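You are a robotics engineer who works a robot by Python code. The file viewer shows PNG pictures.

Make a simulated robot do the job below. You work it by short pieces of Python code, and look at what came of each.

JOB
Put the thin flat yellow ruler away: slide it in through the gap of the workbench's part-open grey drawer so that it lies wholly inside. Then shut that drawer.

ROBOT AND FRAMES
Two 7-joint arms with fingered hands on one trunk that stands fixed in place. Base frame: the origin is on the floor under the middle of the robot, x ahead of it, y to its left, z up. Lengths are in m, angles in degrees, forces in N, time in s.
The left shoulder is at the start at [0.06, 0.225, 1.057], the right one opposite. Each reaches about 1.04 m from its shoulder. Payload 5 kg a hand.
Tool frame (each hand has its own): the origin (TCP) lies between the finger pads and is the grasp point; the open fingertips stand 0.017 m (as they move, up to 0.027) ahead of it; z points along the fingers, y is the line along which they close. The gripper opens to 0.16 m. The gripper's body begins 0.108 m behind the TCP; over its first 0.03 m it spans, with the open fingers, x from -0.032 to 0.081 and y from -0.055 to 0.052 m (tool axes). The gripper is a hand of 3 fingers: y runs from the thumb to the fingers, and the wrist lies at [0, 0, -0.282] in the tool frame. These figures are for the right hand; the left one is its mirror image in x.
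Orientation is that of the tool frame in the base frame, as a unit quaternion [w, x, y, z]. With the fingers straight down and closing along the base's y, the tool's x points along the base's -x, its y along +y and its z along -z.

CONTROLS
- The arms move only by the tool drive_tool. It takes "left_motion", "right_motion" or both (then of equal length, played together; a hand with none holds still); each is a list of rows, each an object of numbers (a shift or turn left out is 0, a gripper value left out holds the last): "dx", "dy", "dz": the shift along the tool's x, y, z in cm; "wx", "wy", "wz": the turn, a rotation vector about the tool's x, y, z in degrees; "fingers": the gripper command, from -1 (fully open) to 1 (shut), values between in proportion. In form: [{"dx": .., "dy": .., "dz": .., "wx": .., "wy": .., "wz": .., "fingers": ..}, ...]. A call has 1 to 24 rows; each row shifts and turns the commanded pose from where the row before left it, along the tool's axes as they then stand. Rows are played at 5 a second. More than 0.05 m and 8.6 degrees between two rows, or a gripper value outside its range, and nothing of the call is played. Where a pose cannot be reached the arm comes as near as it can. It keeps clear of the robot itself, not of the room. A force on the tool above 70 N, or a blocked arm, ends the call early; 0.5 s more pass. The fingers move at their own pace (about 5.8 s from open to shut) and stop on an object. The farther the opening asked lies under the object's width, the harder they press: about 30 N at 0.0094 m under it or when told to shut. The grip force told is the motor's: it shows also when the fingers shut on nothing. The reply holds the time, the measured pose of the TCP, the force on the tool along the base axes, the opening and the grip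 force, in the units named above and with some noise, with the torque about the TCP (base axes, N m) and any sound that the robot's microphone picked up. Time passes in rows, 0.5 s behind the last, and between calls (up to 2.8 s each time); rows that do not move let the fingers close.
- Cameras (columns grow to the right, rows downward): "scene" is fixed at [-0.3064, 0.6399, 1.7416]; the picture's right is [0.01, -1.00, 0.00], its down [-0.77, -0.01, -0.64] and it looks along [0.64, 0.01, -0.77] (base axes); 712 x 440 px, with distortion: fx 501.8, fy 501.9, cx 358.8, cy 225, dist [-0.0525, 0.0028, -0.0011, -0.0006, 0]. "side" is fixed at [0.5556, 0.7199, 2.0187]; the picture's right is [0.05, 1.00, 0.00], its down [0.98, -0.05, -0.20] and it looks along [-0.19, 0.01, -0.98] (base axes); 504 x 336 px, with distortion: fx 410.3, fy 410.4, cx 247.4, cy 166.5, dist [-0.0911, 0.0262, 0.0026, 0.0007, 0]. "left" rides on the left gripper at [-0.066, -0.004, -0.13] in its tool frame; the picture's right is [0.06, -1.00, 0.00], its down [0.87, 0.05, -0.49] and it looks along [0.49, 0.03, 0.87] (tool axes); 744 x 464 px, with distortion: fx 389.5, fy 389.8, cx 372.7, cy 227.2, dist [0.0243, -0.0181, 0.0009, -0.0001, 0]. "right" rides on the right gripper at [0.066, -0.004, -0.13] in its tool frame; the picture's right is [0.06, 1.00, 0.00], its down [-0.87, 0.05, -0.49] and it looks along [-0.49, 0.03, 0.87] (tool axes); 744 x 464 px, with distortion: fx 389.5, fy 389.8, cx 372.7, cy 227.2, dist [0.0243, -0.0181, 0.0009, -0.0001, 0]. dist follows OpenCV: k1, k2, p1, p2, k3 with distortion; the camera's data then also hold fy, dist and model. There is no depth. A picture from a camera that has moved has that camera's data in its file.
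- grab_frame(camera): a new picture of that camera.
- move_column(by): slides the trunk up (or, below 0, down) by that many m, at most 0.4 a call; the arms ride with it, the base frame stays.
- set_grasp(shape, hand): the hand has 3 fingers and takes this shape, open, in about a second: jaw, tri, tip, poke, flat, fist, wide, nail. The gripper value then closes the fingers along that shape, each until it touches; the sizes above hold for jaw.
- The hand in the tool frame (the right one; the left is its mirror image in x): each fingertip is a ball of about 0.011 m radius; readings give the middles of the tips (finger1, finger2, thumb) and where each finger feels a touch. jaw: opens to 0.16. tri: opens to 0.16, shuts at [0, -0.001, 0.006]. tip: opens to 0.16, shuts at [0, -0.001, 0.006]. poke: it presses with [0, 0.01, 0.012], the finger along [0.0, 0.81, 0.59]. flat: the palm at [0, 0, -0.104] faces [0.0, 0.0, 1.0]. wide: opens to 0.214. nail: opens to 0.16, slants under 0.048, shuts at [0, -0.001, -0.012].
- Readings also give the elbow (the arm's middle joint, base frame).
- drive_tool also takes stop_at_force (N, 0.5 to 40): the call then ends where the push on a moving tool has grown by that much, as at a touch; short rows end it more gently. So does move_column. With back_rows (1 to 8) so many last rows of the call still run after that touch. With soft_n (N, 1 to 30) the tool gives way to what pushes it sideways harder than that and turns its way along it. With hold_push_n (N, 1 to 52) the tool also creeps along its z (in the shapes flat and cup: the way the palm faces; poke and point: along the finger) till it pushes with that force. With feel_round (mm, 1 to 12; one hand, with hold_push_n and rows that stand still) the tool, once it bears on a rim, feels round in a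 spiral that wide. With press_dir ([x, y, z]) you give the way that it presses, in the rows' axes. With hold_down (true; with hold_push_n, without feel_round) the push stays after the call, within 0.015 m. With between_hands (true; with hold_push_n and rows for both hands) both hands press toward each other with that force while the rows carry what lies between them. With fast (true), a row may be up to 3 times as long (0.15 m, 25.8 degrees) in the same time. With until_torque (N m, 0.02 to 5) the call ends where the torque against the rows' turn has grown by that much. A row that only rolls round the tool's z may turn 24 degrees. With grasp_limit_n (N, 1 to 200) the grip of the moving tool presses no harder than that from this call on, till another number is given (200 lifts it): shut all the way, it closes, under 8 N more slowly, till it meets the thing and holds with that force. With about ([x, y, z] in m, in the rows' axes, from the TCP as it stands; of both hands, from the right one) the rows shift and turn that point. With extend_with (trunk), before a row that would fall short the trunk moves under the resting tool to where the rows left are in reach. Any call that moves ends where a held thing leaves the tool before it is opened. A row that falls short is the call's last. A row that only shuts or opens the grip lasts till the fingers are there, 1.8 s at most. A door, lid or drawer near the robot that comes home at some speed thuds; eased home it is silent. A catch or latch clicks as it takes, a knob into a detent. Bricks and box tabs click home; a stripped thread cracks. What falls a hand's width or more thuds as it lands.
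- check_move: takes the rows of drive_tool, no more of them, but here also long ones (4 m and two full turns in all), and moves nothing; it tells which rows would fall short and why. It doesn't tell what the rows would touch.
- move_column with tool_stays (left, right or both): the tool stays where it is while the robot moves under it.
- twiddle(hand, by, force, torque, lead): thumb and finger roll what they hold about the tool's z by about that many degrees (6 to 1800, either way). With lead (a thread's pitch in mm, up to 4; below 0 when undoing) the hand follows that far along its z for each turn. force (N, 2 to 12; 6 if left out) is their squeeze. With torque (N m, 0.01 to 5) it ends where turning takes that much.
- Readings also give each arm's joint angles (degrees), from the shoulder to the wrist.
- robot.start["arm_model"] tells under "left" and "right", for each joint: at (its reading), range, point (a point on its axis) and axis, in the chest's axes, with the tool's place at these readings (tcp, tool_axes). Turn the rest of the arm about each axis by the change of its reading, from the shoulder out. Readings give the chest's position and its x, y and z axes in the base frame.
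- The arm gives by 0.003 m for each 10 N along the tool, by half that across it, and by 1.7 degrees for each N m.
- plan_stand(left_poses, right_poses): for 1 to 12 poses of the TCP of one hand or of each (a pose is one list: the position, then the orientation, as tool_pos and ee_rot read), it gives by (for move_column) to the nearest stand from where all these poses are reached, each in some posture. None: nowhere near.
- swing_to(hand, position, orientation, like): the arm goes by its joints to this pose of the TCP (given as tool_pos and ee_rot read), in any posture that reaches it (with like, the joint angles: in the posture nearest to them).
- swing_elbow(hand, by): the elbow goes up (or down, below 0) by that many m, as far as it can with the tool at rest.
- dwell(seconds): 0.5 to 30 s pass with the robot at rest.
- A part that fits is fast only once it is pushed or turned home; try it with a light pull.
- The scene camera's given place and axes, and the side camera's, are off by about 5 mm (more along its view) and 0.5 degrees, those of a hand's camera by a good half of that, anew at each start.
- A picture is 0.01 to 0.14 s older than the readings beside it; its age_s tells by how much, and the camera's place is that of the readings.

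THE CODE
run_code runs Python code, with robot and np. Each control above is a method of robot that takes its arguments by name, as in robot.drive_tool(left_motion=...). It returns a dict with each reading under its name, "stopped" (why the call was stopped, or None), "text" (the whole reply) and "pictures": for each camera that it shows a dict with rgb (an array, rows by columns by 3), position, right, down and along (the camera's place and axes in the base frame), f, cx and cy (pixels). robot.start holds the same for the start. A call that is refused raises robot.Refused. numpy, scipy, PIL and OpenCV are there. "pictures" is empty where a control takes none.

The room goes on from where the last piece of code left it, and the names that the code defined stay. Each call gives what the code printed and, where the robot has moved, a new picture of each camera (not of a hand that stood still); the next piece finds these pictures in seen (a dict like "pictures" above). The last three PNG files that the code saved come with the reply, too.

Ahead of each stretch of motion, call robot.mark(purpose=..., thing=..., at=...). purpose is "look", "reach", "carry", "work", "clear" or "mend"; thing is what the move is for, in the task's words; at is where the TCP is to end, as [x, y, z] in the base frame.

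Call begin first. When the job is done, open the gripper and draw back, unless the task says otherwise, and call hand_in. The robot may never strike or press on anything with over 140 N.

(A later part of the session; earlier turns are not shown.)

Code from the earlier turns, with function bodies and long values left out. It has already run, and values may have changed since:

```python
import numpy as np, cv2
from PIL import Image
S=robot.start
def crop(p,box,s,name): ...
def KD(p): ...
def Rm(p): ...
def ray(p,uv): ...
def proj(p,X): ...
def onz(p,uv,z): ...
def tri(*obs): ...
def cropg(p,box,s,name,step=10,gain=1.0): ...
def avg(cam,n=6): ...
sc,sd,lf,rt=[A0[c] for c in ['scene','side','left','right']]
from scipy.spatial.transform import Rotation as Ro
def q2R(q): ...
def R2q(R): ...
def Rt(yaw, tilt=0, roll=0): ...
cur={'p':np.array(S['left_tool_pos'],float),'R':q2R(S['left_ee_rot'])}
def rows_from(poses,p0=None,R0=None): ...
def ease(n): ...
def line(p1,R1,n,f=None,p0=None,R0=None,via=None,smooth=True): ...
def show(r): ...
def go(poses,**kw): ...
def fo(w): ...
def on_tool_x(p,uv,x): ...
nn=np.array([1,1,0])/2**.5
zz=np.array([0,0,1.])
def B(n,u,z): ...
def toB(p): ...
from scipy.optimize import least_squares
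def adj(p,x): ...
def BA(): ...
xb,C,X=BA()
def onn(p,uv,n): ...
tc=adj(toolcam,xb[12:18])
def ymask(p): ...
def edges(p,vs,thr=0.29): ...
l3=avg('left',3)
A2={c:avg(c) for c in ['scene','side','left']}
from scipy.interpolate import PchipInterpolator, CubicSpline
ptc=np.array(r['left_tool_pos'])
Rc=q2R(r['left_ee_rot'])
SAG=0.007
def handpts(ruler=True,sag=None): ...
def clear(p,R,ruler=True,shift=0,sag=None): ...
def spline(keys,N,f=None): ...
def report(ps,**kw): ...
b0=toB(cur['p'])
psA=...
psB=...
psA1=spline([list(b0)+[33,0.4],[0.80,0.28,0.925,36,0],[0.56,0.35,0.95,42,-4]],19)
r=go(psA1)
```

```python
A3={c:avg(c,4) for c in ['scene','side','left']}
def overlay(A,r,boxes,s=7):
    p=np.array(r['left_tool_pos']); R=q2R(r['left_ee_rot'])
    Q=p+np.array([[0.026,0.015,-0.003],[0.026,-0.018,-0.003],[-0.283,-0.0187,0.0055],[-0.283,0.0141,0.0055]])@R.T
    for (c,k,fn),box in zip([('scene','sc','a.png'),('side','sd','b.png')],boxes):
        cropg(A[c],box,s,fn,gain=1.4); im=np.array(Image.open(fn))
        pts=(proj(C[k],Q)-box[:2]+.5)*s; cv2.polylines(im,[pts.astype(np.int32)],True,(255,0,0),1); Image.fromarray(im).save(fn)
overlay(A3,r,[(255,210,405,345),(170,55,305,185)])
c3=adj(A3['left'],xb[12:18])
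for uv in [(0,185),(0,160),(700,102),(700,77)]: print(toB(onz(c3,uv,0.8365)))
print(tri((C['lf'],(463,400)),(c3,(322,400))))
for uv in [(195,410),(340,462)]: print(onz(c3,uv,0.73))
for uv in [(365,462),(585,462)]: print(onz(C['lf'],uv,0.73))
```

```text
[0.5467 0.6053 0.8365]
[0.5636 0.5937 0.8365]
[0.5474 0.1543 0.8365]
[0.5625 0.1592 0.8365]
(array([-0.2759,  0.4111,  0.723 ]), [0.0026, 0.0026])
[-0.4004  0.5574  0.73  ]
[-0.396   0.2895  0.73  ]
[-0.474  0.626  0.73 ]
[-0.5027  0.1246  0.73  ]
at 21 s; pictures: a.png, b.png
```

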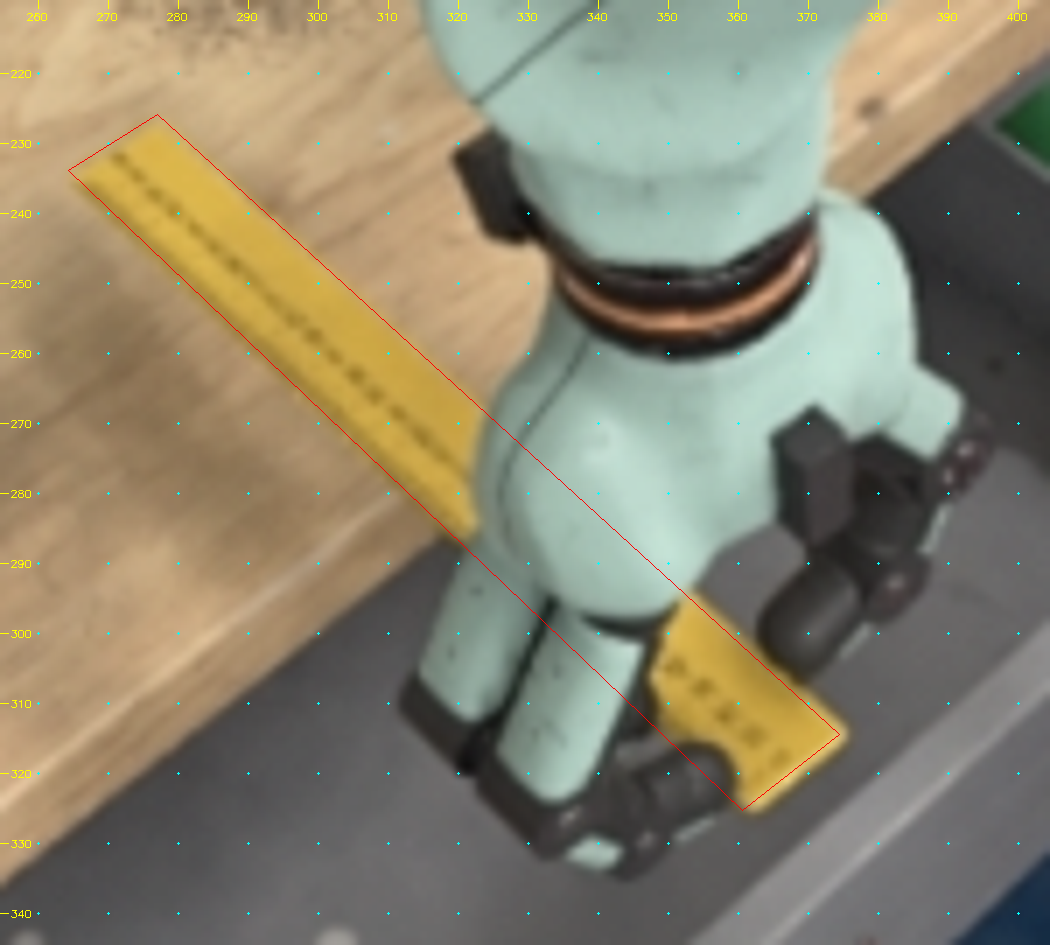

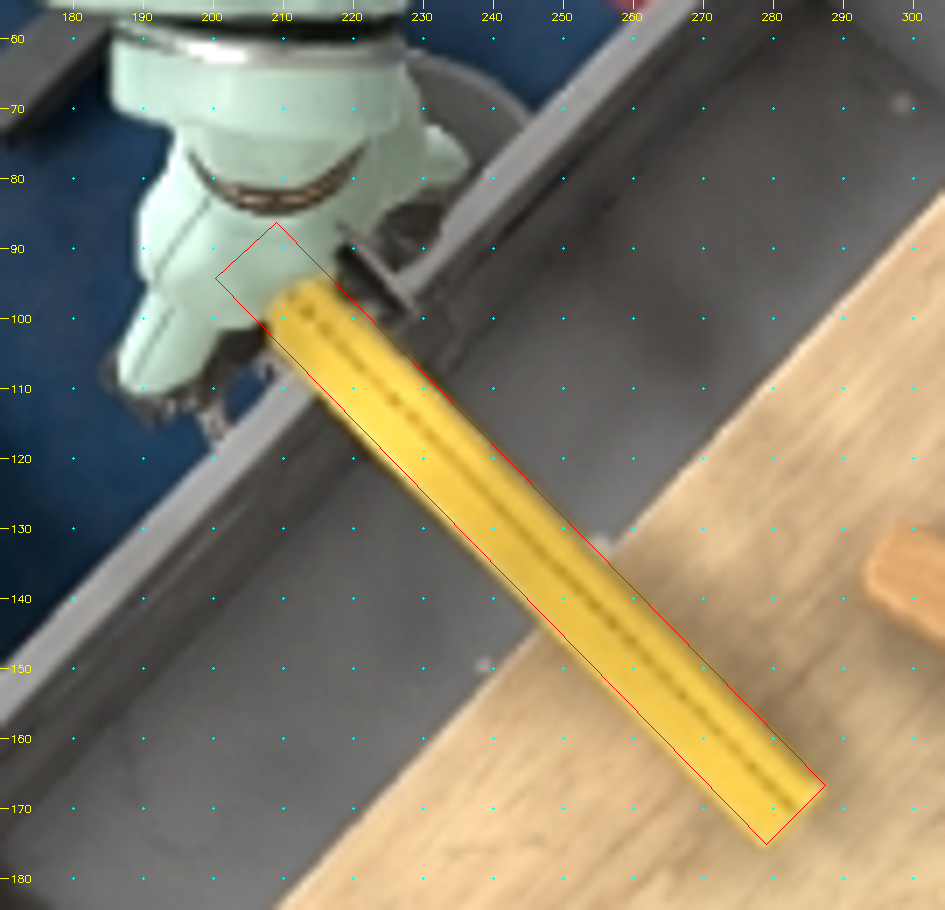

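```python
robot.mark(purpose="carry",thing="yellow ruler, in through the drawer's gap",at=[float(v) for v in B(0.612,0.377,0.727)])
ps=spline([[0.56,0.35,0.95,42,-4],[0.43,0.374,0.95,45,-7],[0.403,0.377,0.942,45,-13],[0.42,0.377,0.925,45,-21],[0.52,0.377,0.882,45,-20.3]],24)
print([min(v[0] for v in clear(p,R).values()) for p,R,_ in ps])
ck=robot.check_move(left_motion=rows_from(ps))['text']; print(ck)
if ck.startswith('every row'): r=go(ps)
A3={c:avg(c,3) for c in ['scene','side']}
overlay(A3,r,[(270,240,420,385)])
```

```text
[0.043, 0.043, 0.043, 0.042, 0.041, 0.039, 0.037, 0.035, 0.032, 0.028, 0.021, 0.022, 0.027, 0.027, 0.03, 0.026, 0.024, 0.023, 0.023, 0.024, 0.025, 0.026, 0.026, 0.027]
every row is in reach
left fingertips at the last pose, as now bent (base frame): [[0.098, 0.664, 0.887], [0.078, 0.644, 0.899], [0.123, 0.62, 0.895]]
t: 26.0
left_tool_pos: [0.1019, 0.6359, 0.8842]
left_ee_rot: [-0.166, -0.374, 0.91, -0.069]
left_ft_force: [-0.2, 0.7, -0.3]
left_moment: [-0.02, 0.03, 0.02]
left_gripper_width: 0.025
left_grip_force: 9.8
left_shape: nail
left_fingertips: [[-0.0151, 0.023, -0.0101], [0.0151, 0.0231, -0.0118], [0.0009, -0.0261, -0.0123]]
left_touch: [[-0.0149, 0.0156, -0.0019], [0.0146, 0.0164, -0.0025], [-0.0004, -0.0176, -0.0026]]
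left_joint angles: [56.9, 21.2, -23.6, 111.0, -24.0, 55.6, 49.9]
left_elbow: [0.1455, 0.4982, 1.4304]
left joints allow a turn about the tool's z of: [240.0, -250.0]
trunk travel left (down, up): [-0.535, 0.055]
chest position: [0.0003, 0.0012, 1.148]
aim [0.1011 0.6343 0.882 ] [-0.1628 -0.3767  0.9094 -0.0674]
at 26 s; pictures: scene, left, side, a.png
```

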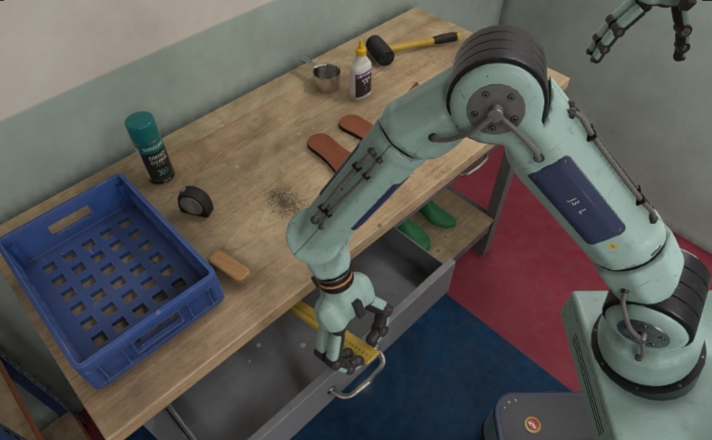

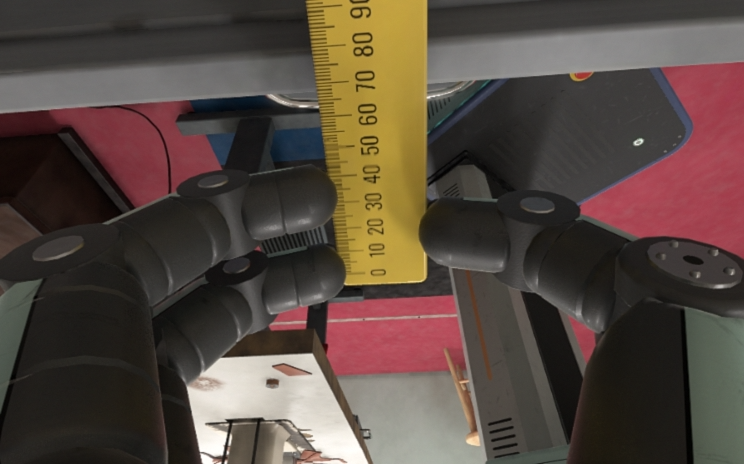

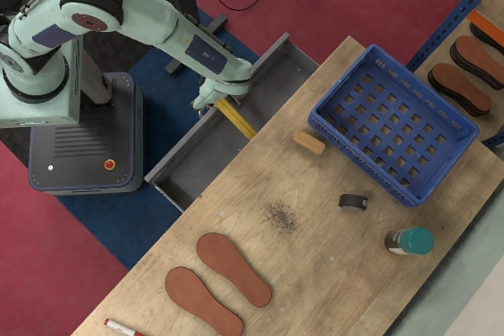

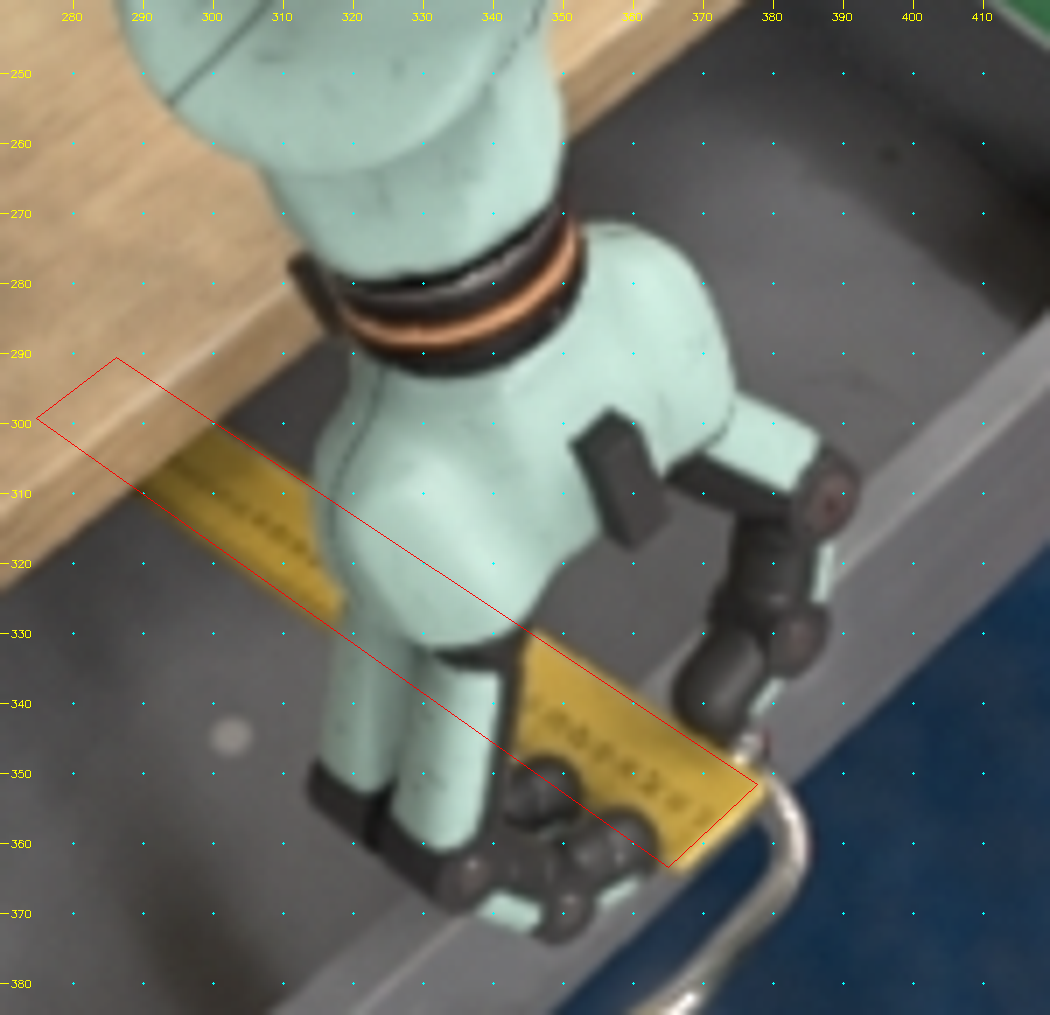

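```python
p=np.array(r['left_tool_pos']); R=q2R(r['left_ee_rot'])
for uv in [(362,315),(354,300.5),(357,305)]:
    o,d=ray(C['sc'],uv); o=R.T@(o-p); d=R.T@d; print(o-d*o[1]/d[1])
ps=spline([[0.52,0.377,0.882,45,-20.3],[0.593,0.377,0.850,45,-17.5],[0.611,0.377,0.822,45,-12],[0.612,0.377,0.775,45,-2.5]],24)
print([min(v[0] for v in clear(p,R).values()) for p,R,_ in ps])
r=go(ps,stop_at_force=3)
print(toB(np.array(r['left_tool_pos'])))
```

```text
[ 0.0484  0.     -0.129 ]
[ 0.0393  0.     -0.1575]
[ 0.0437  0.     -0.1497]
[0.027, 0.026, 0.025, 0.023, 0.022, 0.021, 0.02, 0.02, 0.02, 0.021, 0.021, 0.019, 0.019, 0.021, 0.022, 0.018, 0.017, 0.017, 0.017, 0.017, 0.017, 0.017, 0.016, 0.015]
t: 33.2
left_tool_pos: [0.1658, 0.7005, 0.7764]
left_ee_rot: [-0.024, -0.381, 0.924, -0.011]
left_ft_force: [-0.5, -0.9, -1.0]
left_moment: [-0.03, 0.01, 0.0]
left_gripper_width: 0.025
left_grip_force: 10.1
left_shape: nail
left_fingertips: [[-0.0151, 0.023, -0.0101], [0.0151, 0.0231, -0.0118], [0.0009, -0.0261, -0.0123]]
left_touch: [[-0.0149, 0.0162, -0.0023], [0.0166, 0.0164, -0.002], [0.0006, -0.0184, -0.0023]]
left_joint angles: [66.0, 31.7, -13.7, 108.2, -4.2, 27.6, 49.3]
left_elbow: [0.1484, 0.5448, 1.3702]
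left joints allow a turn about the tool's z of: [270.0, -200.0]
trunk travel left (down, up): [-0.535, 0.055]
chest position: [0.0003, 0.0015, 1.148]
aim [0.1662 0.6993 0.775 ] [-0.0202 -0.3826  0.9237 -0.0083]
[0.6126 0.3781 0.7764]
at 33 s; pictures: scene, left, side
```

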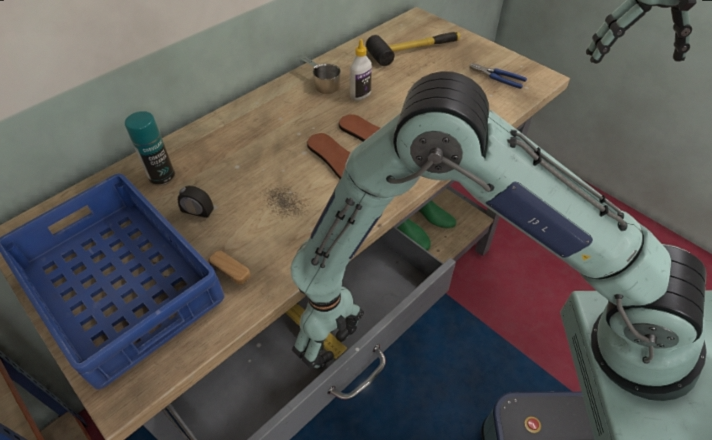

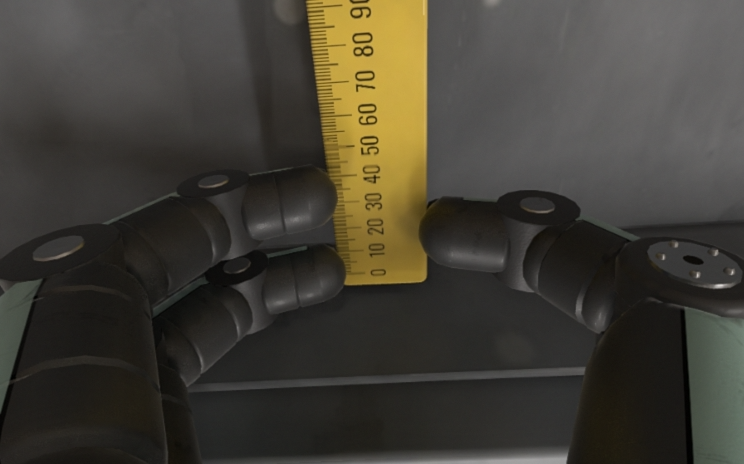

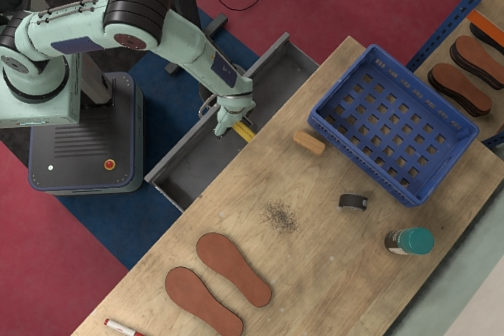

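```python
ps=spline([[0.612,0.377,0.775,45,-2.5],[0.613,0.377,0.745,45,0.6],[0.613,0.377,0.729,45,1.0]],11)
ps+=[(B(0.613,0.377,0.729-0.0012*i),Rt(45,1.0),None) for i in range(1,9)]
print([min(v[0] for v in clear(p,R).values()) for p,R,_ in ps])
r=go(ps,stop_at_force=2.5); print(r['stopped'],toB(np.array(r['left_tool_pos'])))
```

```text
[0.015, 0.014, 0.013, 0.011, 0.012, 0.013, 0.013, 0.008, 0.004, 0.002, 0.001, -0.0, -0.001, -0.002, -0.002, -0.002, -0.004, -0.005, -0.006]
t: 37.2
left_tool_pos: [0.166, 0.7004, 0.7256]
left_ee_rot: [0.006, -0.381, 0.925, 0.001]
left_ft_force: [0.1, 0.2, 1.2]
left_moment: [0.01, 0.0, -0.02]
left_gripper_width: 0.0249
left_grip_force: 10.4
left_shape: nail
left_fingertips: [[-0.0146, 0.0225, -0.0121], [0.0151, 0.0231, -0.0118], [0.0009, -0.0261, -0.0123]]
left_touch: [[-0.0145, 0.0163, -0.0021], [0.0157, 0.0164, -0.002], [-0.0002, -0.0183, -0.0017]]
left_joint angles: [71.6, 36.9, -8.6, 108.9, 1.4, 16.6, 47.9]
left_elbow: [0.1393, 0.569, 1.3383]
left joints allow a turn about the tool's z of: [270.0, -190.0]
trunk travel left (down, up): [-0.535, 0.055]
chest position: [0.0003, 0.0012, 1.148]
stopped in row 16 (left hand): the force on the tool changed by as much as was asked; the commanded pose now lies on the row's line, as far along as the tool got
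aim [0.1669 0.7    0.7194] [ 0.0081 -0.3827  0.9238  0.0033]
stopped in row 16 (left hand): the force on the tool changed by as much as was asked; the commanded pose now lies on the row's line, as far along as the tool got [0.6126 0.3779 0.7256]
at 37 s; pictures: scene, left, side
```

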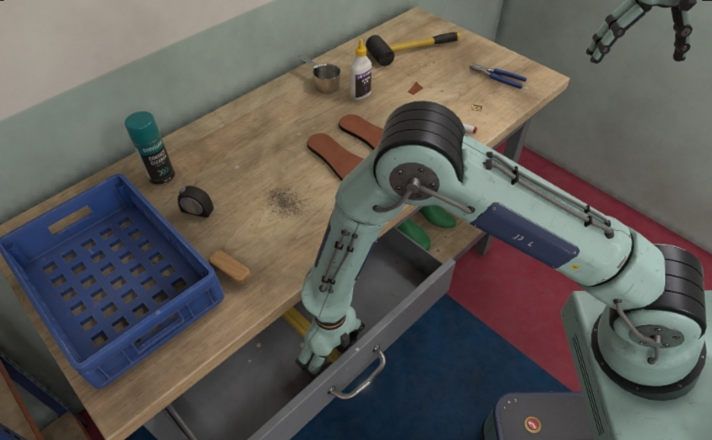

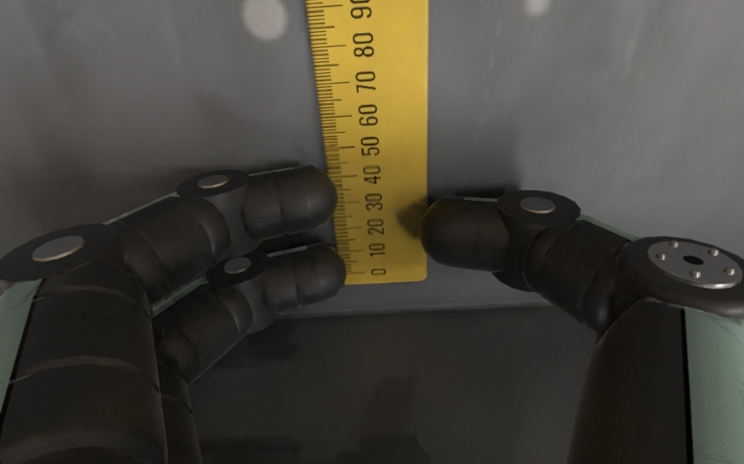

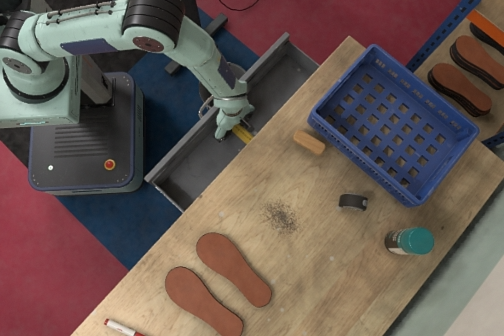

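```python
robot.mark(purpose="clear",thing="yellow ruler",at=[float(v) for v in B(0.605,0.377,0.85)])
b=toB(cur['p']); f=fo(0.044)
ps=[(cur['p']+zz*0.0005,cur['R'],f)]*4
r=go(ps)
if r['left_gripper_width']>0.037:
    ps=spline([list(toB(cur['p']))+[45,0.7],[0.613,0.377,0.785,45,1.5],[0.610,0.377,0.85,45,6]],10)
    print([min(v[0] for v in clear(p,R,ruler=False).values()) for p,R,_ in ps])
    r=go(ps)
psC=spline([[0.610,0.377,0.85,45,6],[0.585,0.377,0.878,45,15],[0.52,0.377,0.872,45,33],[0.472,0.377,0.825,45,52],[0.475,0.377,0.771,45,62]],20)
print([min(v[0] for v in clear(p,R,ruler=False).values()) for p,R,_ in psC])
print(robot.check_move(left_motion=rows_from(psC+[(B(n,0.377,0.771),Rt(45,62)) for n in (0.55,0.62,0.68,0.73)]))['text'])
```

```text
t: 38.9
left_tool_pos: [0.1666, 0.6991, 0.7268]
left_ee_rot: [0.006, -0.381, 0.925, 0.001]
left_ft_force: [-0.3, 1.0, 0.1]
left_mean force: [0.29, 0.09, 0.18]
left_moment: [-0.03, 0.0, -0.02]
left_gripper_width: 0.0464
left_grip_force: 0.0
left_shape: nail
left_fingertips: [[-0.015, 0.0323, -0.012], [0.0152, 0.032, -0.0116], [-0.0006, -0.0334, -0.0134]]
left_joint angles: [71.6, 36.8, -8.6, 109.0, 1.4, 16.7, 47.9]
left_elbow: [0.1383, 0.5707, 1.3419]
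left joints allow a turn about the tool's z of: [270.0, -190.0]
trunk travel left (down, up): [-0.535, 0.055]
chest position: [0.0003, 0.0012, 1.148]
aim [0.166  0.7004 0.7261] [ 0.006  -0.3808  0.9246  0.001 ]
[0.003, 0.012, 0.014, 0.016, 0.016, 0.018, 0.021, 0.024, 0.027, 0.028]
t: 41.3
left_tool_pos: [0.1649, 0.6974, 0.8497]
left_ee_rot: [0.049, -0.383, 0.922, 0.02]
left_ft_force: [0.2, -0.1, 0.0]
left_moment: [0.02, 0.0, 0.03]
left_gripper_width: 0.0413
left_grip_force: 0.1
left_shape: nail
left_fingertips: [[-0.015, 0.0323, -0.012], [0.0152, 0.032, -0.0116], [-0.0006, -0.0334, -0.0134]]
left_joint angles: [72.0, 19.2, -8.3, 117.5, 2.2, 22.0, 42.9]
left_elbow: [0.1057, 0.5036, 1.4349]
left joints allow a turn about the tool's z of: [270.0, -200.0]
trunk travel left (down, up): [-0.535, 0.055]
chest position: [0.0, 0.0012, 1.148]
aim [0.1648 0.6979 0.85  ] [ 0.0484 -0.3822  0.9226  0.02  ]
[0.028, 0.03, 0.033, 0.038, 0.038, 0.036, 0.035, 0.039, 0.043, 0.048, 0.051, 0.055, 0.06, 0.063, 0.064, 0.065, 0.065, 0.065, 0.065, 0.064]
left hand would fall short: row 12, 13 (row 12: joint 4 at its end (1 is at the shoulder); short by 0.008 m and 2.0 degrees; another posture of the arm reaches the last pose; with extend_with the robot looks for a place from which the rows are in reach)
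left fingertips at the last pose, as now bent (base frame): [[0.225, 0.802, 0.79], [0.215, 0.792, 0.764], [0.266, 0.75, 0.777]]
at 41 s; pictures: scene, left, side
```

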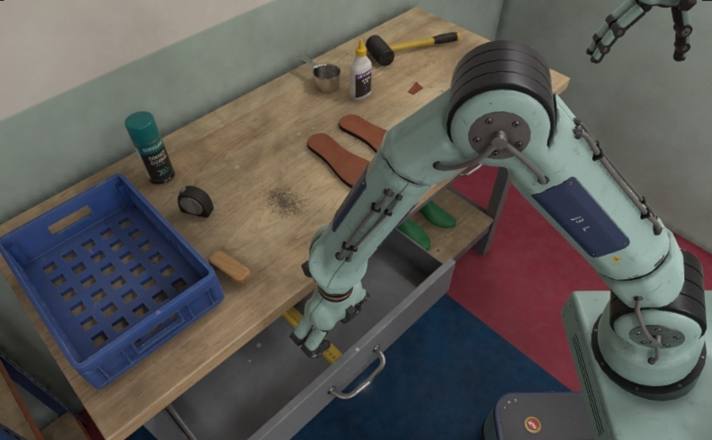

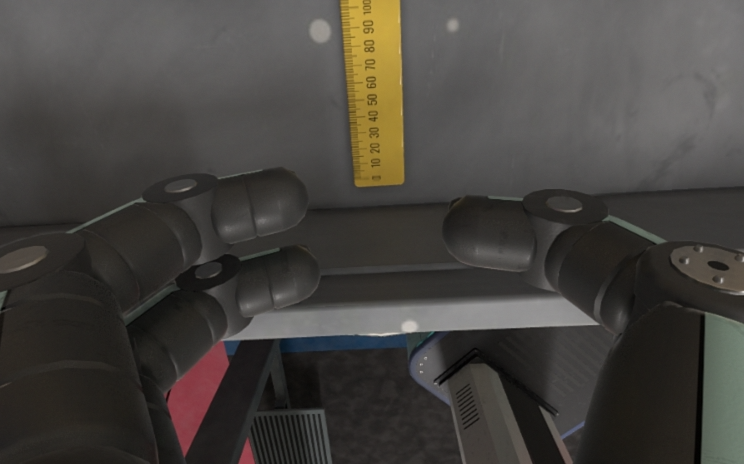

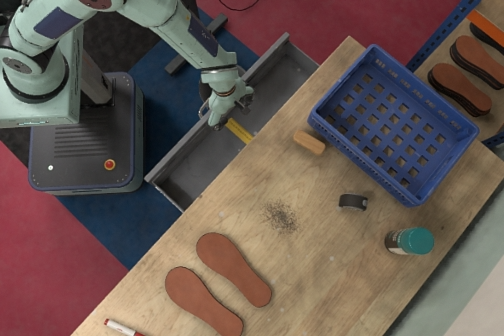

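```python
AM=S['arm_model']['left']
def fk(q,ch):
    R=np.eye(3); t=np.zeros(3); pts=[]; ax=[]
    for i in range(7):
        a=np.array(AM['axis'][i]); a=a/np.linalg.norm(a); c=np.array(AM['point'][i])
        pts.append(R@c+t+ch); ax.append(R@a)
        Ri=Ro.from_rotvec(a*np.radians(q[i]-AM['at'][i])).as_matrix(); t=t+R@(c-Ri@c); R=R@Ri
    return R@np.array(AM['tcp'])+t+ch,R@np.array(AM['tool_axes']).T,pts,ax
def ik(q,p,Rw,ch):
    q=np.array(q,float)
    for _ in range(60):
        pp,RR,pts,ax=fk(q,ch); e=np.r_[p-pp,0.3*Ro.from_matrix(Rw@RR.T).as_rotvec()]
        J=np.array([np.r_[np.cross(a,pp-c),0.3*a] for a,c in zip(ax,pts)]).T
        q+=np.degrees(J.T@np.linalg.solve(J@J.T+1e-4*np.eye(6),e))*0.5
    return q
ch=np.array(r['chest position']); shd=ch+np.array([0.06,0.2247,-0.0014])
psC=spline([[0.610,0.377,0.85,45,6],[0.575,0.39,0.862,40,12],[0.525,0.40,0.858,35,22],[0.478,0.395,0.815,35,42],[0.475,0.377,0.771,45,62]],20)
print([min(v[0] for v in clear(p,R,ruler=False).values()) for p,R,_ in psC])
def barclear(p,R,nb=0.503):
    P,L=handpts(False); W=p+P[:,:3]@R.T; n=W@nn
    return (np.hypot(np.maximum(0,np.maximum(nb-n,n-nb-0.045)),W[:,2]-0.777)-P[:,3]-0.005).min()
push=[(B(n,0.377,0.771),Rt(45,62),None) for n in (0.55,0.62,0.68,0.73)]
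q=r['left_joint angles']
for p,R,_ in psC+push:
    q=ik(q,p,R,ch); w=p-R[:,2]*0.282; print(np.linalg.norm(w-shd).round(3),w.round(2),q.round(0),fk(q,ch)[2][3].round(2),barclear(p,R).round(3))
print(robot.check_move(left_motion=rows_from(psC+push))['text'])
```

```text
[0.027, 0.025, 0.023, 0.023, 0.022, 0.023, 0.028, 0.028, 0.03, 0.035, 0.041, 0.047, 0.051, 0.053, 0.056, 0.059, 0.061, 0.063, 0.064, 0.064]
0.457 [0.14 0.68 1.13] [ 73.  19.  -8. 118.   2.  22.  42.] [0.1  0.5  1.44] 0.079
0.451 [0.13 0.67 1.13] [ 76.  18.  -6. 119.   4.  21.  39.] [0.1  0.5  1.44] 0.079
0.44 [0.12 0.66 1.14] [ 81.  16.  -1. 121.   8.  19.  33.] [0.08 0.49 1.45] 0.079
0.425 [0.09 0.65 1.14] [ 91.  15.   6. 124.  14.  16.  23.] [0.06 0.49 1.45] 0.079
0.409 [0.07 0.63 1.14] [106.  15.  19. 127.  24.  13.  10.] [0.03 0.48 1.46] 0.077
0.394 [0.04 0.62 1.13] [124.  17.  35. 130.  33.  10.  -5.] [-0.    0.48  1.45] 0.075
0.381 [0.02 0.6  1.12] [140.  21.  50. 132.  38.   7. -15.] [-0.05  0.47  1.45] 0.072
0.368 [-0.01  0.59  1.12] [152.  27.  61. 134.  39.   3. -19.] [-0.1   0.46  1.43] 0.069
0.356 [-0.03  0.57  1.1 ] [160.  34.  67. 136.  37.  -1. -21.] [-0.15  0.44  1.41] 0.062
0.348 [-0.05  0.55  1.08] [165.  42.  70. 138.  34.  -5. -24.] [-0.2   0.43  1.38] 0.055
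0.343 [-0.07  0.53  1.06] [169.  50.  71. 139.  31.  -7. -26.] [-0.24  0.4   1.35] 0.048
0.343 [-0.09  0.52  1.04] [171.  58.  70. 139.  27.  -8. -29.] [-0.28  0.38  1.31] 0.042
0.346 [-0.1   0.51  1.02] [173.  64.  70. 138.  24.  -7. -32.] [-0.3   0.36  1.27] 0.037
0.349 [-0.11  0.5   1.  ] [175.  71.  69. 137.  21.  -7. -34.] [-0.32  0.34  1.24] 0.032
0.351 [-0.11  0.48  0.98] [177.  78.  69. 137.  18.  -8. -36.] [-0.33  0.31  1.19] 0.029
0.352 [-0.11  0.46  0.95] [179.  85.  68. 137.  15.  -8. -38.] [-0.34  0.28  1.15] 0.024
0.353 [-0.11  0.45  0.93] [181.  92.  67. 137.  12.  -9. -40.] [-0.34  0.25  1.11] 0.02
0.355 [-0.11  0.44  0.92] [182.  96.  66. 137.  10.  -9. -41.] [-0.34  0.22  1.08] 0.019
0.356 [-0.11  0.43  0.91] [184.  99.  65. 136.   9.  -9. -42.] [-0.34  0.21  1.07] 0.018
0.357 [-0.11  0.43  0.9 ] [184. 100.  65. 136.   8.  -9. -42.] [-0.33  0.2   1.06] 0.018
0.369 [-0.05  0.48  0.9 ] [172. 102.  71. 134.  13. -20. -38.] [-0.32  0.28  1.02] -0.018
0.394 [-0.    0.53  0.9 ] [161. 103.  76. 130.  17. -27. -34.] [-0.29  0.35  1.  ] -0.004
0.423 [0.04 0.57 0.9 ] [151. 103.  80. 124.  20. -32. -31.] [-0.26  0.4   0.98] 0.017
0.452 [0.07 0.61 0.9 ] [144. 102.  83. 119.  22. -33. -30.] [-0.23  0.44  0.98] 0.04
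every row is in reach
left fingertips at the last pose, as now bent (base frame): [[0.225, 0.803, 0.79], [0.215, 0.793, 0.764], [0.266, 0.75, 0.777]]
at 41 s; pictures: scene, side
```

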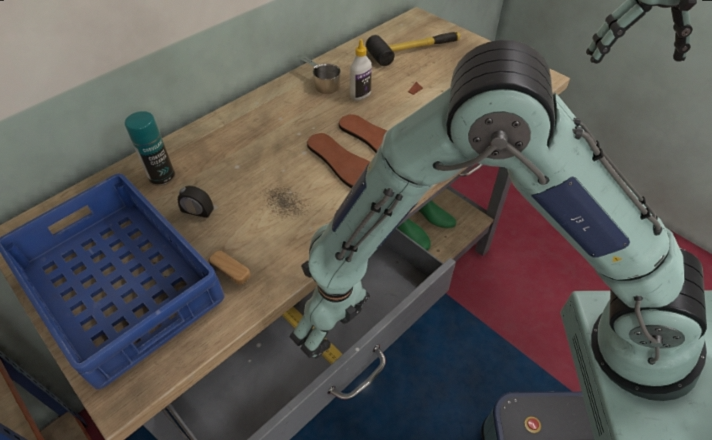

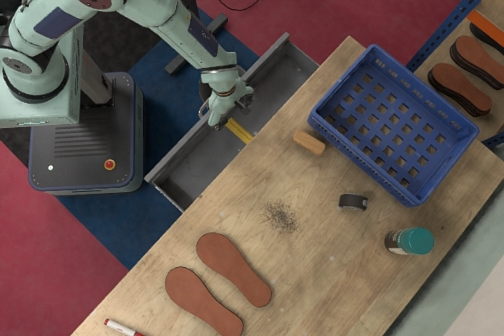

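```python
def camat(p,qq):
    R=q2R(qq); c=dict(tc); c['position']=np.array(p)+R@tc['position']
    for k in ['right','down','along']: c[k]=R@tc[k]
    return c
cc=camat([0.1019,0.6359,0.8842],[-0.166,-0.374,0.91,-0.069])
for uv in [(312,353),(207,424),(300,420),(255,422)]: print(uv,onz(cc,uv,0.76))
lo,hi=np.array(AM['range']).T
def ikl(q0,p,Rw):
    def f(q):
        pp,RR,_,_=fk(q,ch); return np.r_[(p-pp)*1000,Ro.from_matrix(Rw@RR.T).as_rotvec()*300,(q-q0)*0.03]
    return least_squares(f,np.clip(q0,lo+5.1,hi-5.1),bounds=(lo+5,hi-5)).x
def sim(ps):
    q=np.array(r['left_joint angles'])
    for i,(p,R,_) in enumerate(ps):
        q=ikl(q,p,R); w=p-R[:,2]*0.282
        if i%2: print(np.linalg.norm(w-shd).round(3),w.round(2),q.round(0),fk(q,ch)[2][3].round(2))
sim(psC+push)
print()
psD=spline([[0.610,0.377,0.85,45,6],[0.565,0.377,0.862,45,10],[0.51,0.377,0.85,45,18],[0.472,0.377,0.805,45,32],[0.47,0.377,0.76,45,45]],16)
pushD=[(B(0.47+0.25*t,0.377,0.76),Rt(45,45+17*t),None) for t in np.linspace(0.125,1,8)]
sim(psD+pushD); print(robot.check_move(left_motion=rows_from(psD+pushD))['text'])
```

```text
(312, 353) [-0.2767  0.4163  0.76  ]
(207, 424) [-0.7234  0.3754  0.76  ]
(300, 420) [-0.5847  0.2349  0.76  ]
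(255, 422) [-0.6522  0.3024  0.76  ]
0.451 [0.13 0.67 1.13] [ 76.  18.  -6. 119.   4.  21.  39.] [0.1  0.5  1.44]
0.425 [0.09 0.65 1.14] [ 91.  15.   7. 124.  14.  16.  23.] [0.06 0.49 1.45]
0.394 [0.04 0.62 1.13] [124.  17.  35. 130.  33.  10.  -4.] [-0.    0.48  1.45]
0.368 [-0.01  0.59  1.12] [124.  16.  26. 134.  81.  20. -65.] [-0.01  0.48  1.45]
0.348 [-0.05  0.55  1.08] [124.  21.  18. 138.  92.  35. -92.] [-0.03  0.49  1.43]
0.343 [-0.09  0.52  1.04] [ 124.   28.   10.  139.   91.   51. -109.] [-0.06  0.52  1.4 ]
0.349 [-0.11  0.5   1.  ] [ 124.   36.    6.  137.   87.   64. -120.] [-0.09  0.54  1.35]
0.352 [-0.11  0.46  0.95] [ 124.   46.    3.  137.   85.   79. -132.] [-0.11  0.56  1.3 ]
0.355 [-0.11  0.44  0.92] [ 124.   53.    3.  137.   83.   90. -142.] [-0.13  0.57  1.25]
0.357 [-0.11  0.43  0.9 ] [ 124.   56.    3.  136.   82.   94. -145.] [-0.14  0.57  1.23]
0.394 [-0.    0.53  0.9 ] [ 107.   50.    8.  130.  104.   85. -133.] [-0.03  0.6   1.25]
0.452 [0.07 0.61 0.9 ] [  97.   49.   11.  119.  118.   73. -123.] [0.03 0.61 1.26]

0.447 [0.13 0.67 1.13] [ 74.  17.  -7. 120.   4.  20.  41.] [0.1  0.5  1.44]
0.41 [0.1  0.63 1.14] [ 86.  14.   2. 127.  13.  14.  31.] [0.07 0.48 1.46]
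0.361 [0.05 0.59 1.13] [124.  15.  37. 135.  46.   3.  -5.] [0.   0.47 1.46]
0.325 [0.01 0.54 1.1 ] [108.  15.  10. 142. 113.  23. -87.] [0.02 0.49 1.45]
0.305 [-0.03  0.51  1.06] [ 111.   24.    5.  142.  109.   40. -102.] [-0.01  0.52  1.41]
0.308 [-0.05  0.48  1.01] [ 114.   34.    2.  142.  106.   58. -118.] [-0.04  0.55  1.36]
0.321 [-0.07  0.46  0.97] [ 117.   42.    3.  142.  104.   69. -130.] [-0.07  0.57  1.31]
0.327 [-0.08  0.46  0.96] [ 119.   45.    3.  141.  102.   72. -133.] [-0.09  0.57  1.3 ]
0.349 [-0.04  0.49  0.94] [ 114.   45.    7.  137.  107.   73. -132.] [-0.06  0.58  1.29]
0.378 [-0.01  0.53  0.93] [ 110.   47.   10.  132.  111.   73. -130.] [-0.04  0.6   1.27]
0.413 [0.03 0.56 0.91] [ 106.   49.   13.  126.  115.   73. -128.] [-0.02  0.6   1.26]
0.452 [0.07 0.6  0.89] [ 102.   51.   15.  119.  118.   72. -126.] [0.   0.61 1.24]
every row is in reach
left fingertips at the last pose, as now bent (base frame): [[0.218, 0.795, 0.779], [0.208, 0.785, 0.753], [0.259, 0.743, 0.766]]
at 41 s; pictures: scene, side
```

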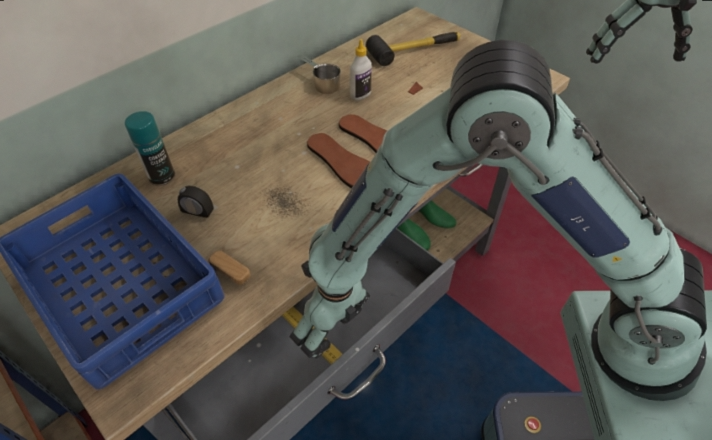

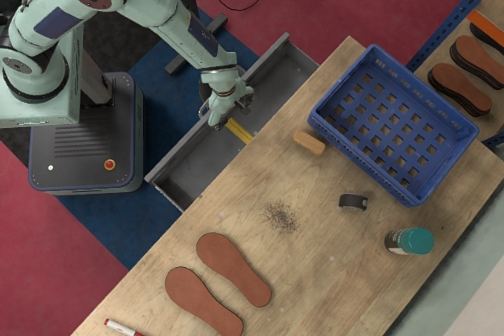

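```python
psC=spline([[0.610,0.377,0.85,45,6],[0.575,0.39,0.872,42,13],[0.52,0.40,0.865,38,25],[0.474,0.395,0.82,38,44],[0.472,0.377,0.770,45,62]],24)
print([min(v[0] for v in clear(p,R,ruler=False).values()) for p,R,_ in psC],[barclear(p,R).round(3) for p,R,_ in psC][-8:])
ck=robot.check_move(left_motion=rows_from(psC))['text']; print(ck)
if ck.startswith('every row'):
    robot.mark(purpose="reach",thing="grey drawer's handle",at=[float(v) for v in psC[-1][0]])
    r=go(psC); print(toB(np.array(r['left_tool_pos'])))
```

```text
[0.028, 0.027, 0.028, 0.031, 0.033, 0.032, 0.031, 0.034, 0.037, 0.037, 0.039, 0.041, 0.045, 0.05, 0.054, 0.056, 0.058, 0.06, 0.062, 0.064, 0.065, 0.066, 0.067, 0.067] [np.float64(0.04), np.float64(0.036), np.float64(0.032), np.float64(0.027), np.float64(0.023), np.float64(0.021), np.float64(0.021), np.float64(0.02)]
every row is in reach
left fingertips at the last pose, as now bent (base frame): [[0.043, 0.62, 0.788], [0.033, 0.61, 0.762], [0.085, 0.567, 0.776]]
t: 47.0
left_tool_pos: [0.0688, 0.6012, 0.7694]
left_ee_rot: [0.474, -0.33, 0.792, 0.199]
left_ft_force: [0.1, -0.8, 0.1]
left_moment: [0.03, 0.02, -0.04]
left_gripper_width: 0.0413
left_grip_force: 0.0
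left_shape: nail
left_fingertips: [[-0.015, 0.0323, -0.012], [0.0152, 0.032, -0.0116], [-0.0006, -0.0334, -0.0134]]
left_joint angles: [127.2, 56.7, 5.8, 136.2, 83.2, 91.1, -145.5]
left_elbow: [-0.1551, 0.5605, 1.2268]
left joints allow a turn about the tool's z of: [20.0, -320.0]
trunk travel left (down, up): [-0.535, 0.055]
chest position: [0.0, -0.0006, 1.1485]
aim [0.0672 0.6003 0.77  ] [ 0.4758 -0.328   0.7919  0.1971]
[0.4738 0.3765 0.7694]
at 47 s; pictures: scene, left, side
```

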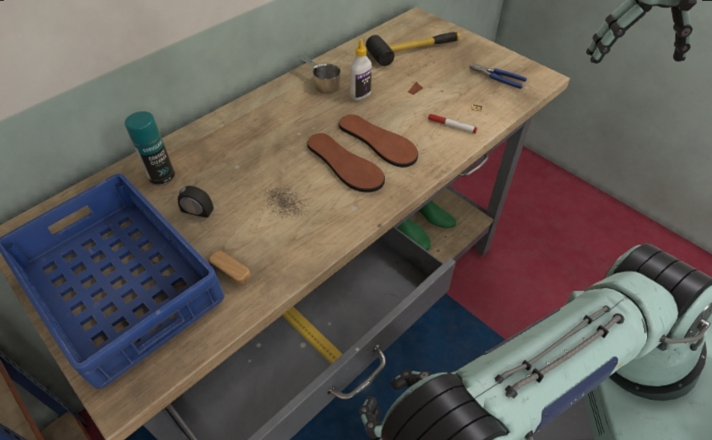

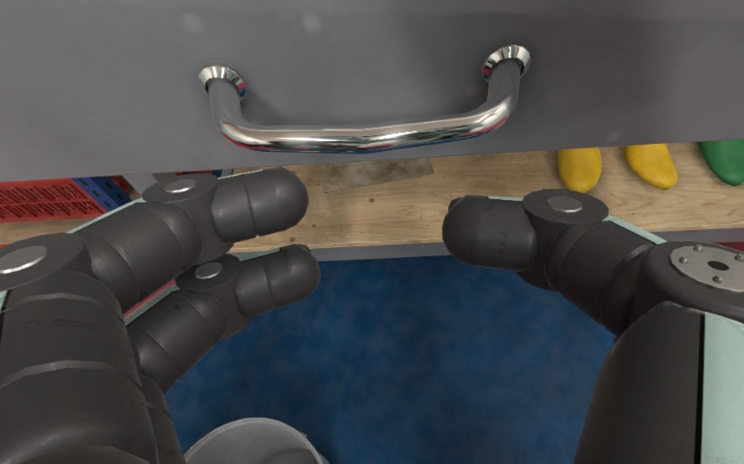

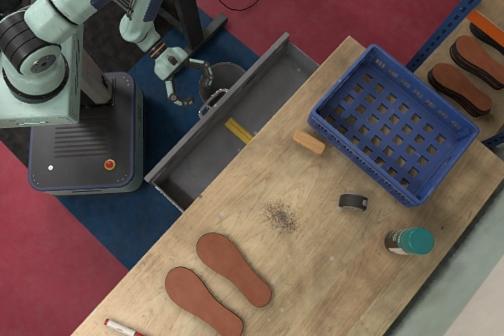

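```python
A4={c:avg(c,4) for c in ['scene','side','left','right']}
c4=adj(A4['left'],xb[12:18])
print(onn(c4,(222,84),0.547),onn(c4,(506,65),0.547))
for uv in [(368,140),(290,139),(450,129)]: print(onn(c4,uv,0.503),toB(onz(c4,uv,0.777)))
print('bottom',onn(c4,(100,175),0.547),onn(c4,(700,142),0.547))
# shut neighbour
print(tri((rt,(395,292)),(A4['right'],(393,262))))
print(toB(onz(rt,(570,166),0.777)),toB(onz(C['sc'],(478,166),0.777)))
cropg(A4['scene'],(390,110,570,260),6,'a.png',gain=1.6)
```

```text
[0.547  0.4428 0.7789] [0.547  0.3128 0.7792]
[0.503  0.3757 0.7818] [0.5079 0.3759 0.777 ]
[0.503  0.4058 0.7848] [0.511  0.4083 0.777 ]
[0.503  0.3441 0.785 ] [0.5113 0.3422 0.777 ]
bottom [0.547  0.538  0.7221] [0.547  0.1918 0.7211]
(array([0.9712, 0.1258, 0.7124]), [0.0003, 0.0003])
[ 0.7245 -0.2815  0.777 ] [ 0.7264 -0.2851  0.777 ]
at 47 s; pictures: a.png
```

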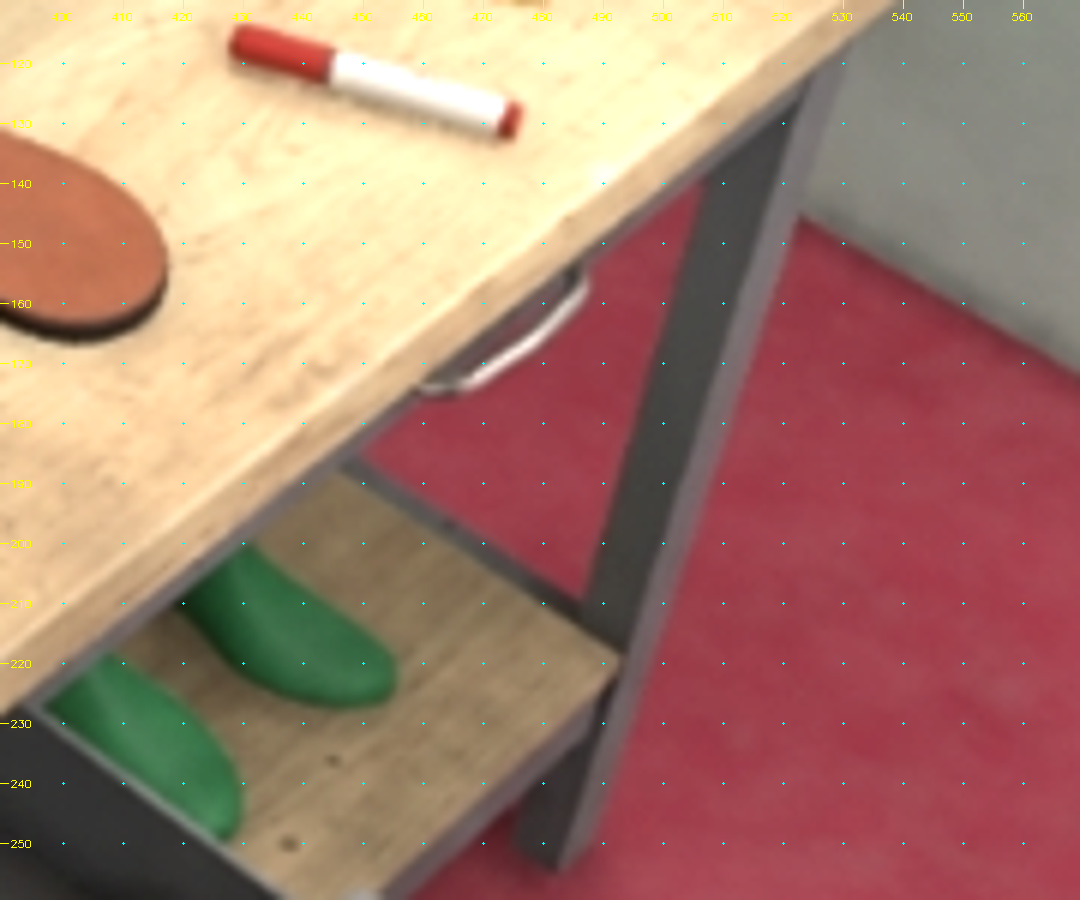

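```python
robot.mark(purpose="work",thing="grey drawer",at=[float(v) for v in B(0.722,0.377,0.772)])
Rp=Rt(45,62)
ps=[(B(0.472+0.005*i,0.377,min(0.772,0.770+0.0005*i)),Rp,None) for i in range(1,13)]
r=go(ps,stop_at_force=25); print(toB(np.array(r['left_tool_pos'])),toB(np.array(r['left_ft_force'])))
```

```text
t: 49.8
left_tool_pos: [0.1107, 0.6412, 0.7726]
left_ee_rot: [0.474, -0.33, 0.791, 0.2]
left_ft_force: [-2.4, -2.4, 3.6]
left_moment: [0.11, 0.06, 0.1]
left_gripper_width: 0.0424
left_grip_force: 0.1
left_shape: nail
left_fingertips: [[-0.0149, 0.0335, -0.0108], [0.0152, 0.032, -0.0116], [-0.0006, -0.0334, -0.0134]]
left_touch: [[-0.0088, 0.0268, -0.0011], -, -]
left_joint angles: [110.1, 53.4, -1.8, 135.2, 90.1, 99.2, -141.8]
left_elbow: [-0.0606, 0.6032, 1.2325]
left joints allow a turn about the tool's z of: [30.0, -310.0]
trunk travel left (down, up): [-0.535, 0.055]
chest position: [0.0007, 0.0005, 1.148]
aim [0.1096 0.6428 0.772 ] [ 0.4758 -0.328   0.7919  0.1971]
[0.5317 0.3751 0.7726] [-3.3941 -0.      3.6   ]
at 50 s; pictures: scene, left, side
```

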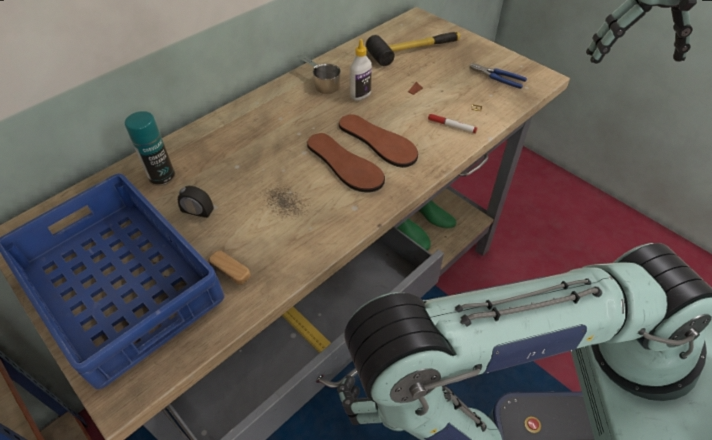

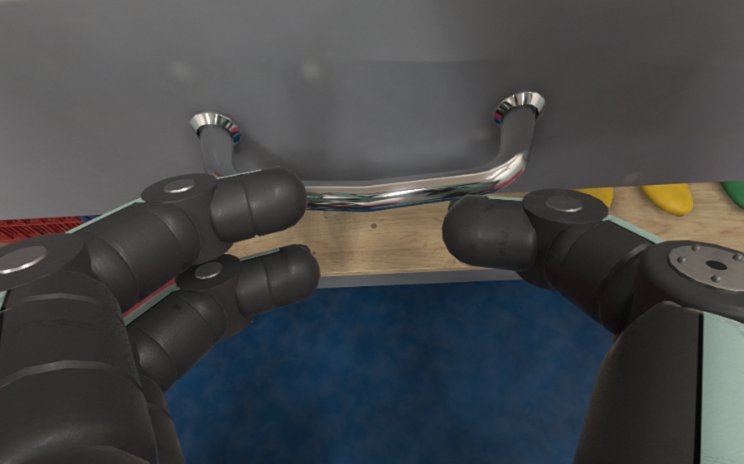

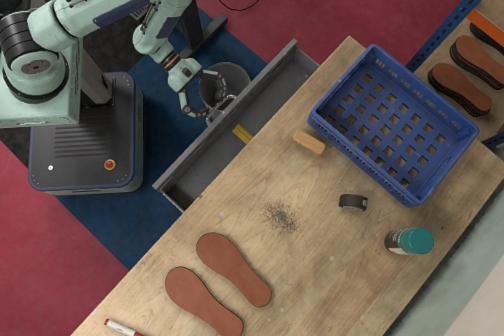

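```python
print(clear(B(0.73,0.377,0.772),Rp,ruler=False,shift=0.225))
ps=spline([[0.532,0.377,0.772,45,62],[0.69,0.377,0.7725,45,63]],17)
r=go(ps); print(toB(np.array(r['left_tool_pos'])),toB(np.array(r['left_ft_force'])))
if not r['stopped'] and np.linalg.norm(r['left_ft_force'])<14:
    ps=[(B(0.69+0.0025*i,0.377,0.7725),Rt(45,63),None) for i in range(1,19)]
    r=go(ps,stop_at_force=10); print(toB(np.array(r['left_tool_pos'])),toB(np.array(r['left_ft_force'])))
```

```text
{'top': (0.021, 'finger'), 'rail': (0.038, 'finger'), 'front': (0.034, 'finger'), 'wall': (0.047, 'finger'), 'floor': (0.071, 'finger')}
t: 53.5
left_tool_pos: [0.2215, 0.7536, 0.7739]
left_ee_rot: [0.483, -0.328, 0.785, 0.205]
left_ft_force: [-0.8, -2.2, 5.3]
left_moment: [0.13, 0.04, 0.06]
left_gripper_width: 0.0423
left_grip_force: 0.0
left_shape: nail
left_fingertips: [[-0.0149, 0.0335, -0.0108], [0.0152, 0.032, -0.0116], [-0.0006, -0.0334, -0.0134]]
left_touch: [[-0.009, 0.0271, -0.0002], -, -]
left_joint angles: [92.9, 49.4, 1.0, 123.4, 111.8, 86.2, -125.1]
left_elbow: [0.0428, 0.6164, 1.2506]
left joints allow a turn about the tool's z of: [50.0, -310.0]
trunk travel left (down, up): [-0.535, 0.055]
chest position: [0.0006, 0.0002, 1.1481]
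aim [0.2213 0.7545 0.7725] [ 0.4827 -0.3263  0.7877  0.2   ]
[0.6895 0.3763 0.7739] [-2.1213 -0.9899  5.3   ]
t: 57.2
left_tool_pos: [0.2446, 0.7765, 0.7745]
left_ee_rot: [0.485, -0.327, 0.785, 0.205]
left_ft_force: [-2.4, -1.1, 5.5]
left_moment: [0.08, 0.08, 0.03]
left_gripper_width: 0.0423
left_grip_force: 0.0
left_shape: nail
left_fingertips: [[-0.0158, 0.0315, -0.0119], [0.0152, 0.032, -0.0116], [-0.0006, -0.0334, -0.0134]]
left_touch: [[-0.0087, 0.0262, -0.0011], -, [-0.0064, -0.0258, -0.0029]]
left_joint angles: [90.5, 49.1, 1.8, 119.9, 115.6, 81.8, -121.7]
left_elbow: [0.0615, 0.6138, 1.2528]
left joints allow a turn about the tool's z of: [60.0, -320.0]
trunk travel left (down, up): [-0.535, 0.055]
chest position: [0.0006, 0.0001, 1.1485]
heard: click
stopped in row 16 (left hand): the force on the tool changed by as much as was asked; the commanded pose now lies on the row's line, as far along as the tool got
aim [0.2531 0.7863 0.7725] [ 0.4827 -0.3263  0.7877  0.2   ]
[0.722  0.3761 0.7745] [-2.4749  0.9192  5.5   ]
at 57 s; pictures: scene, left, side
```

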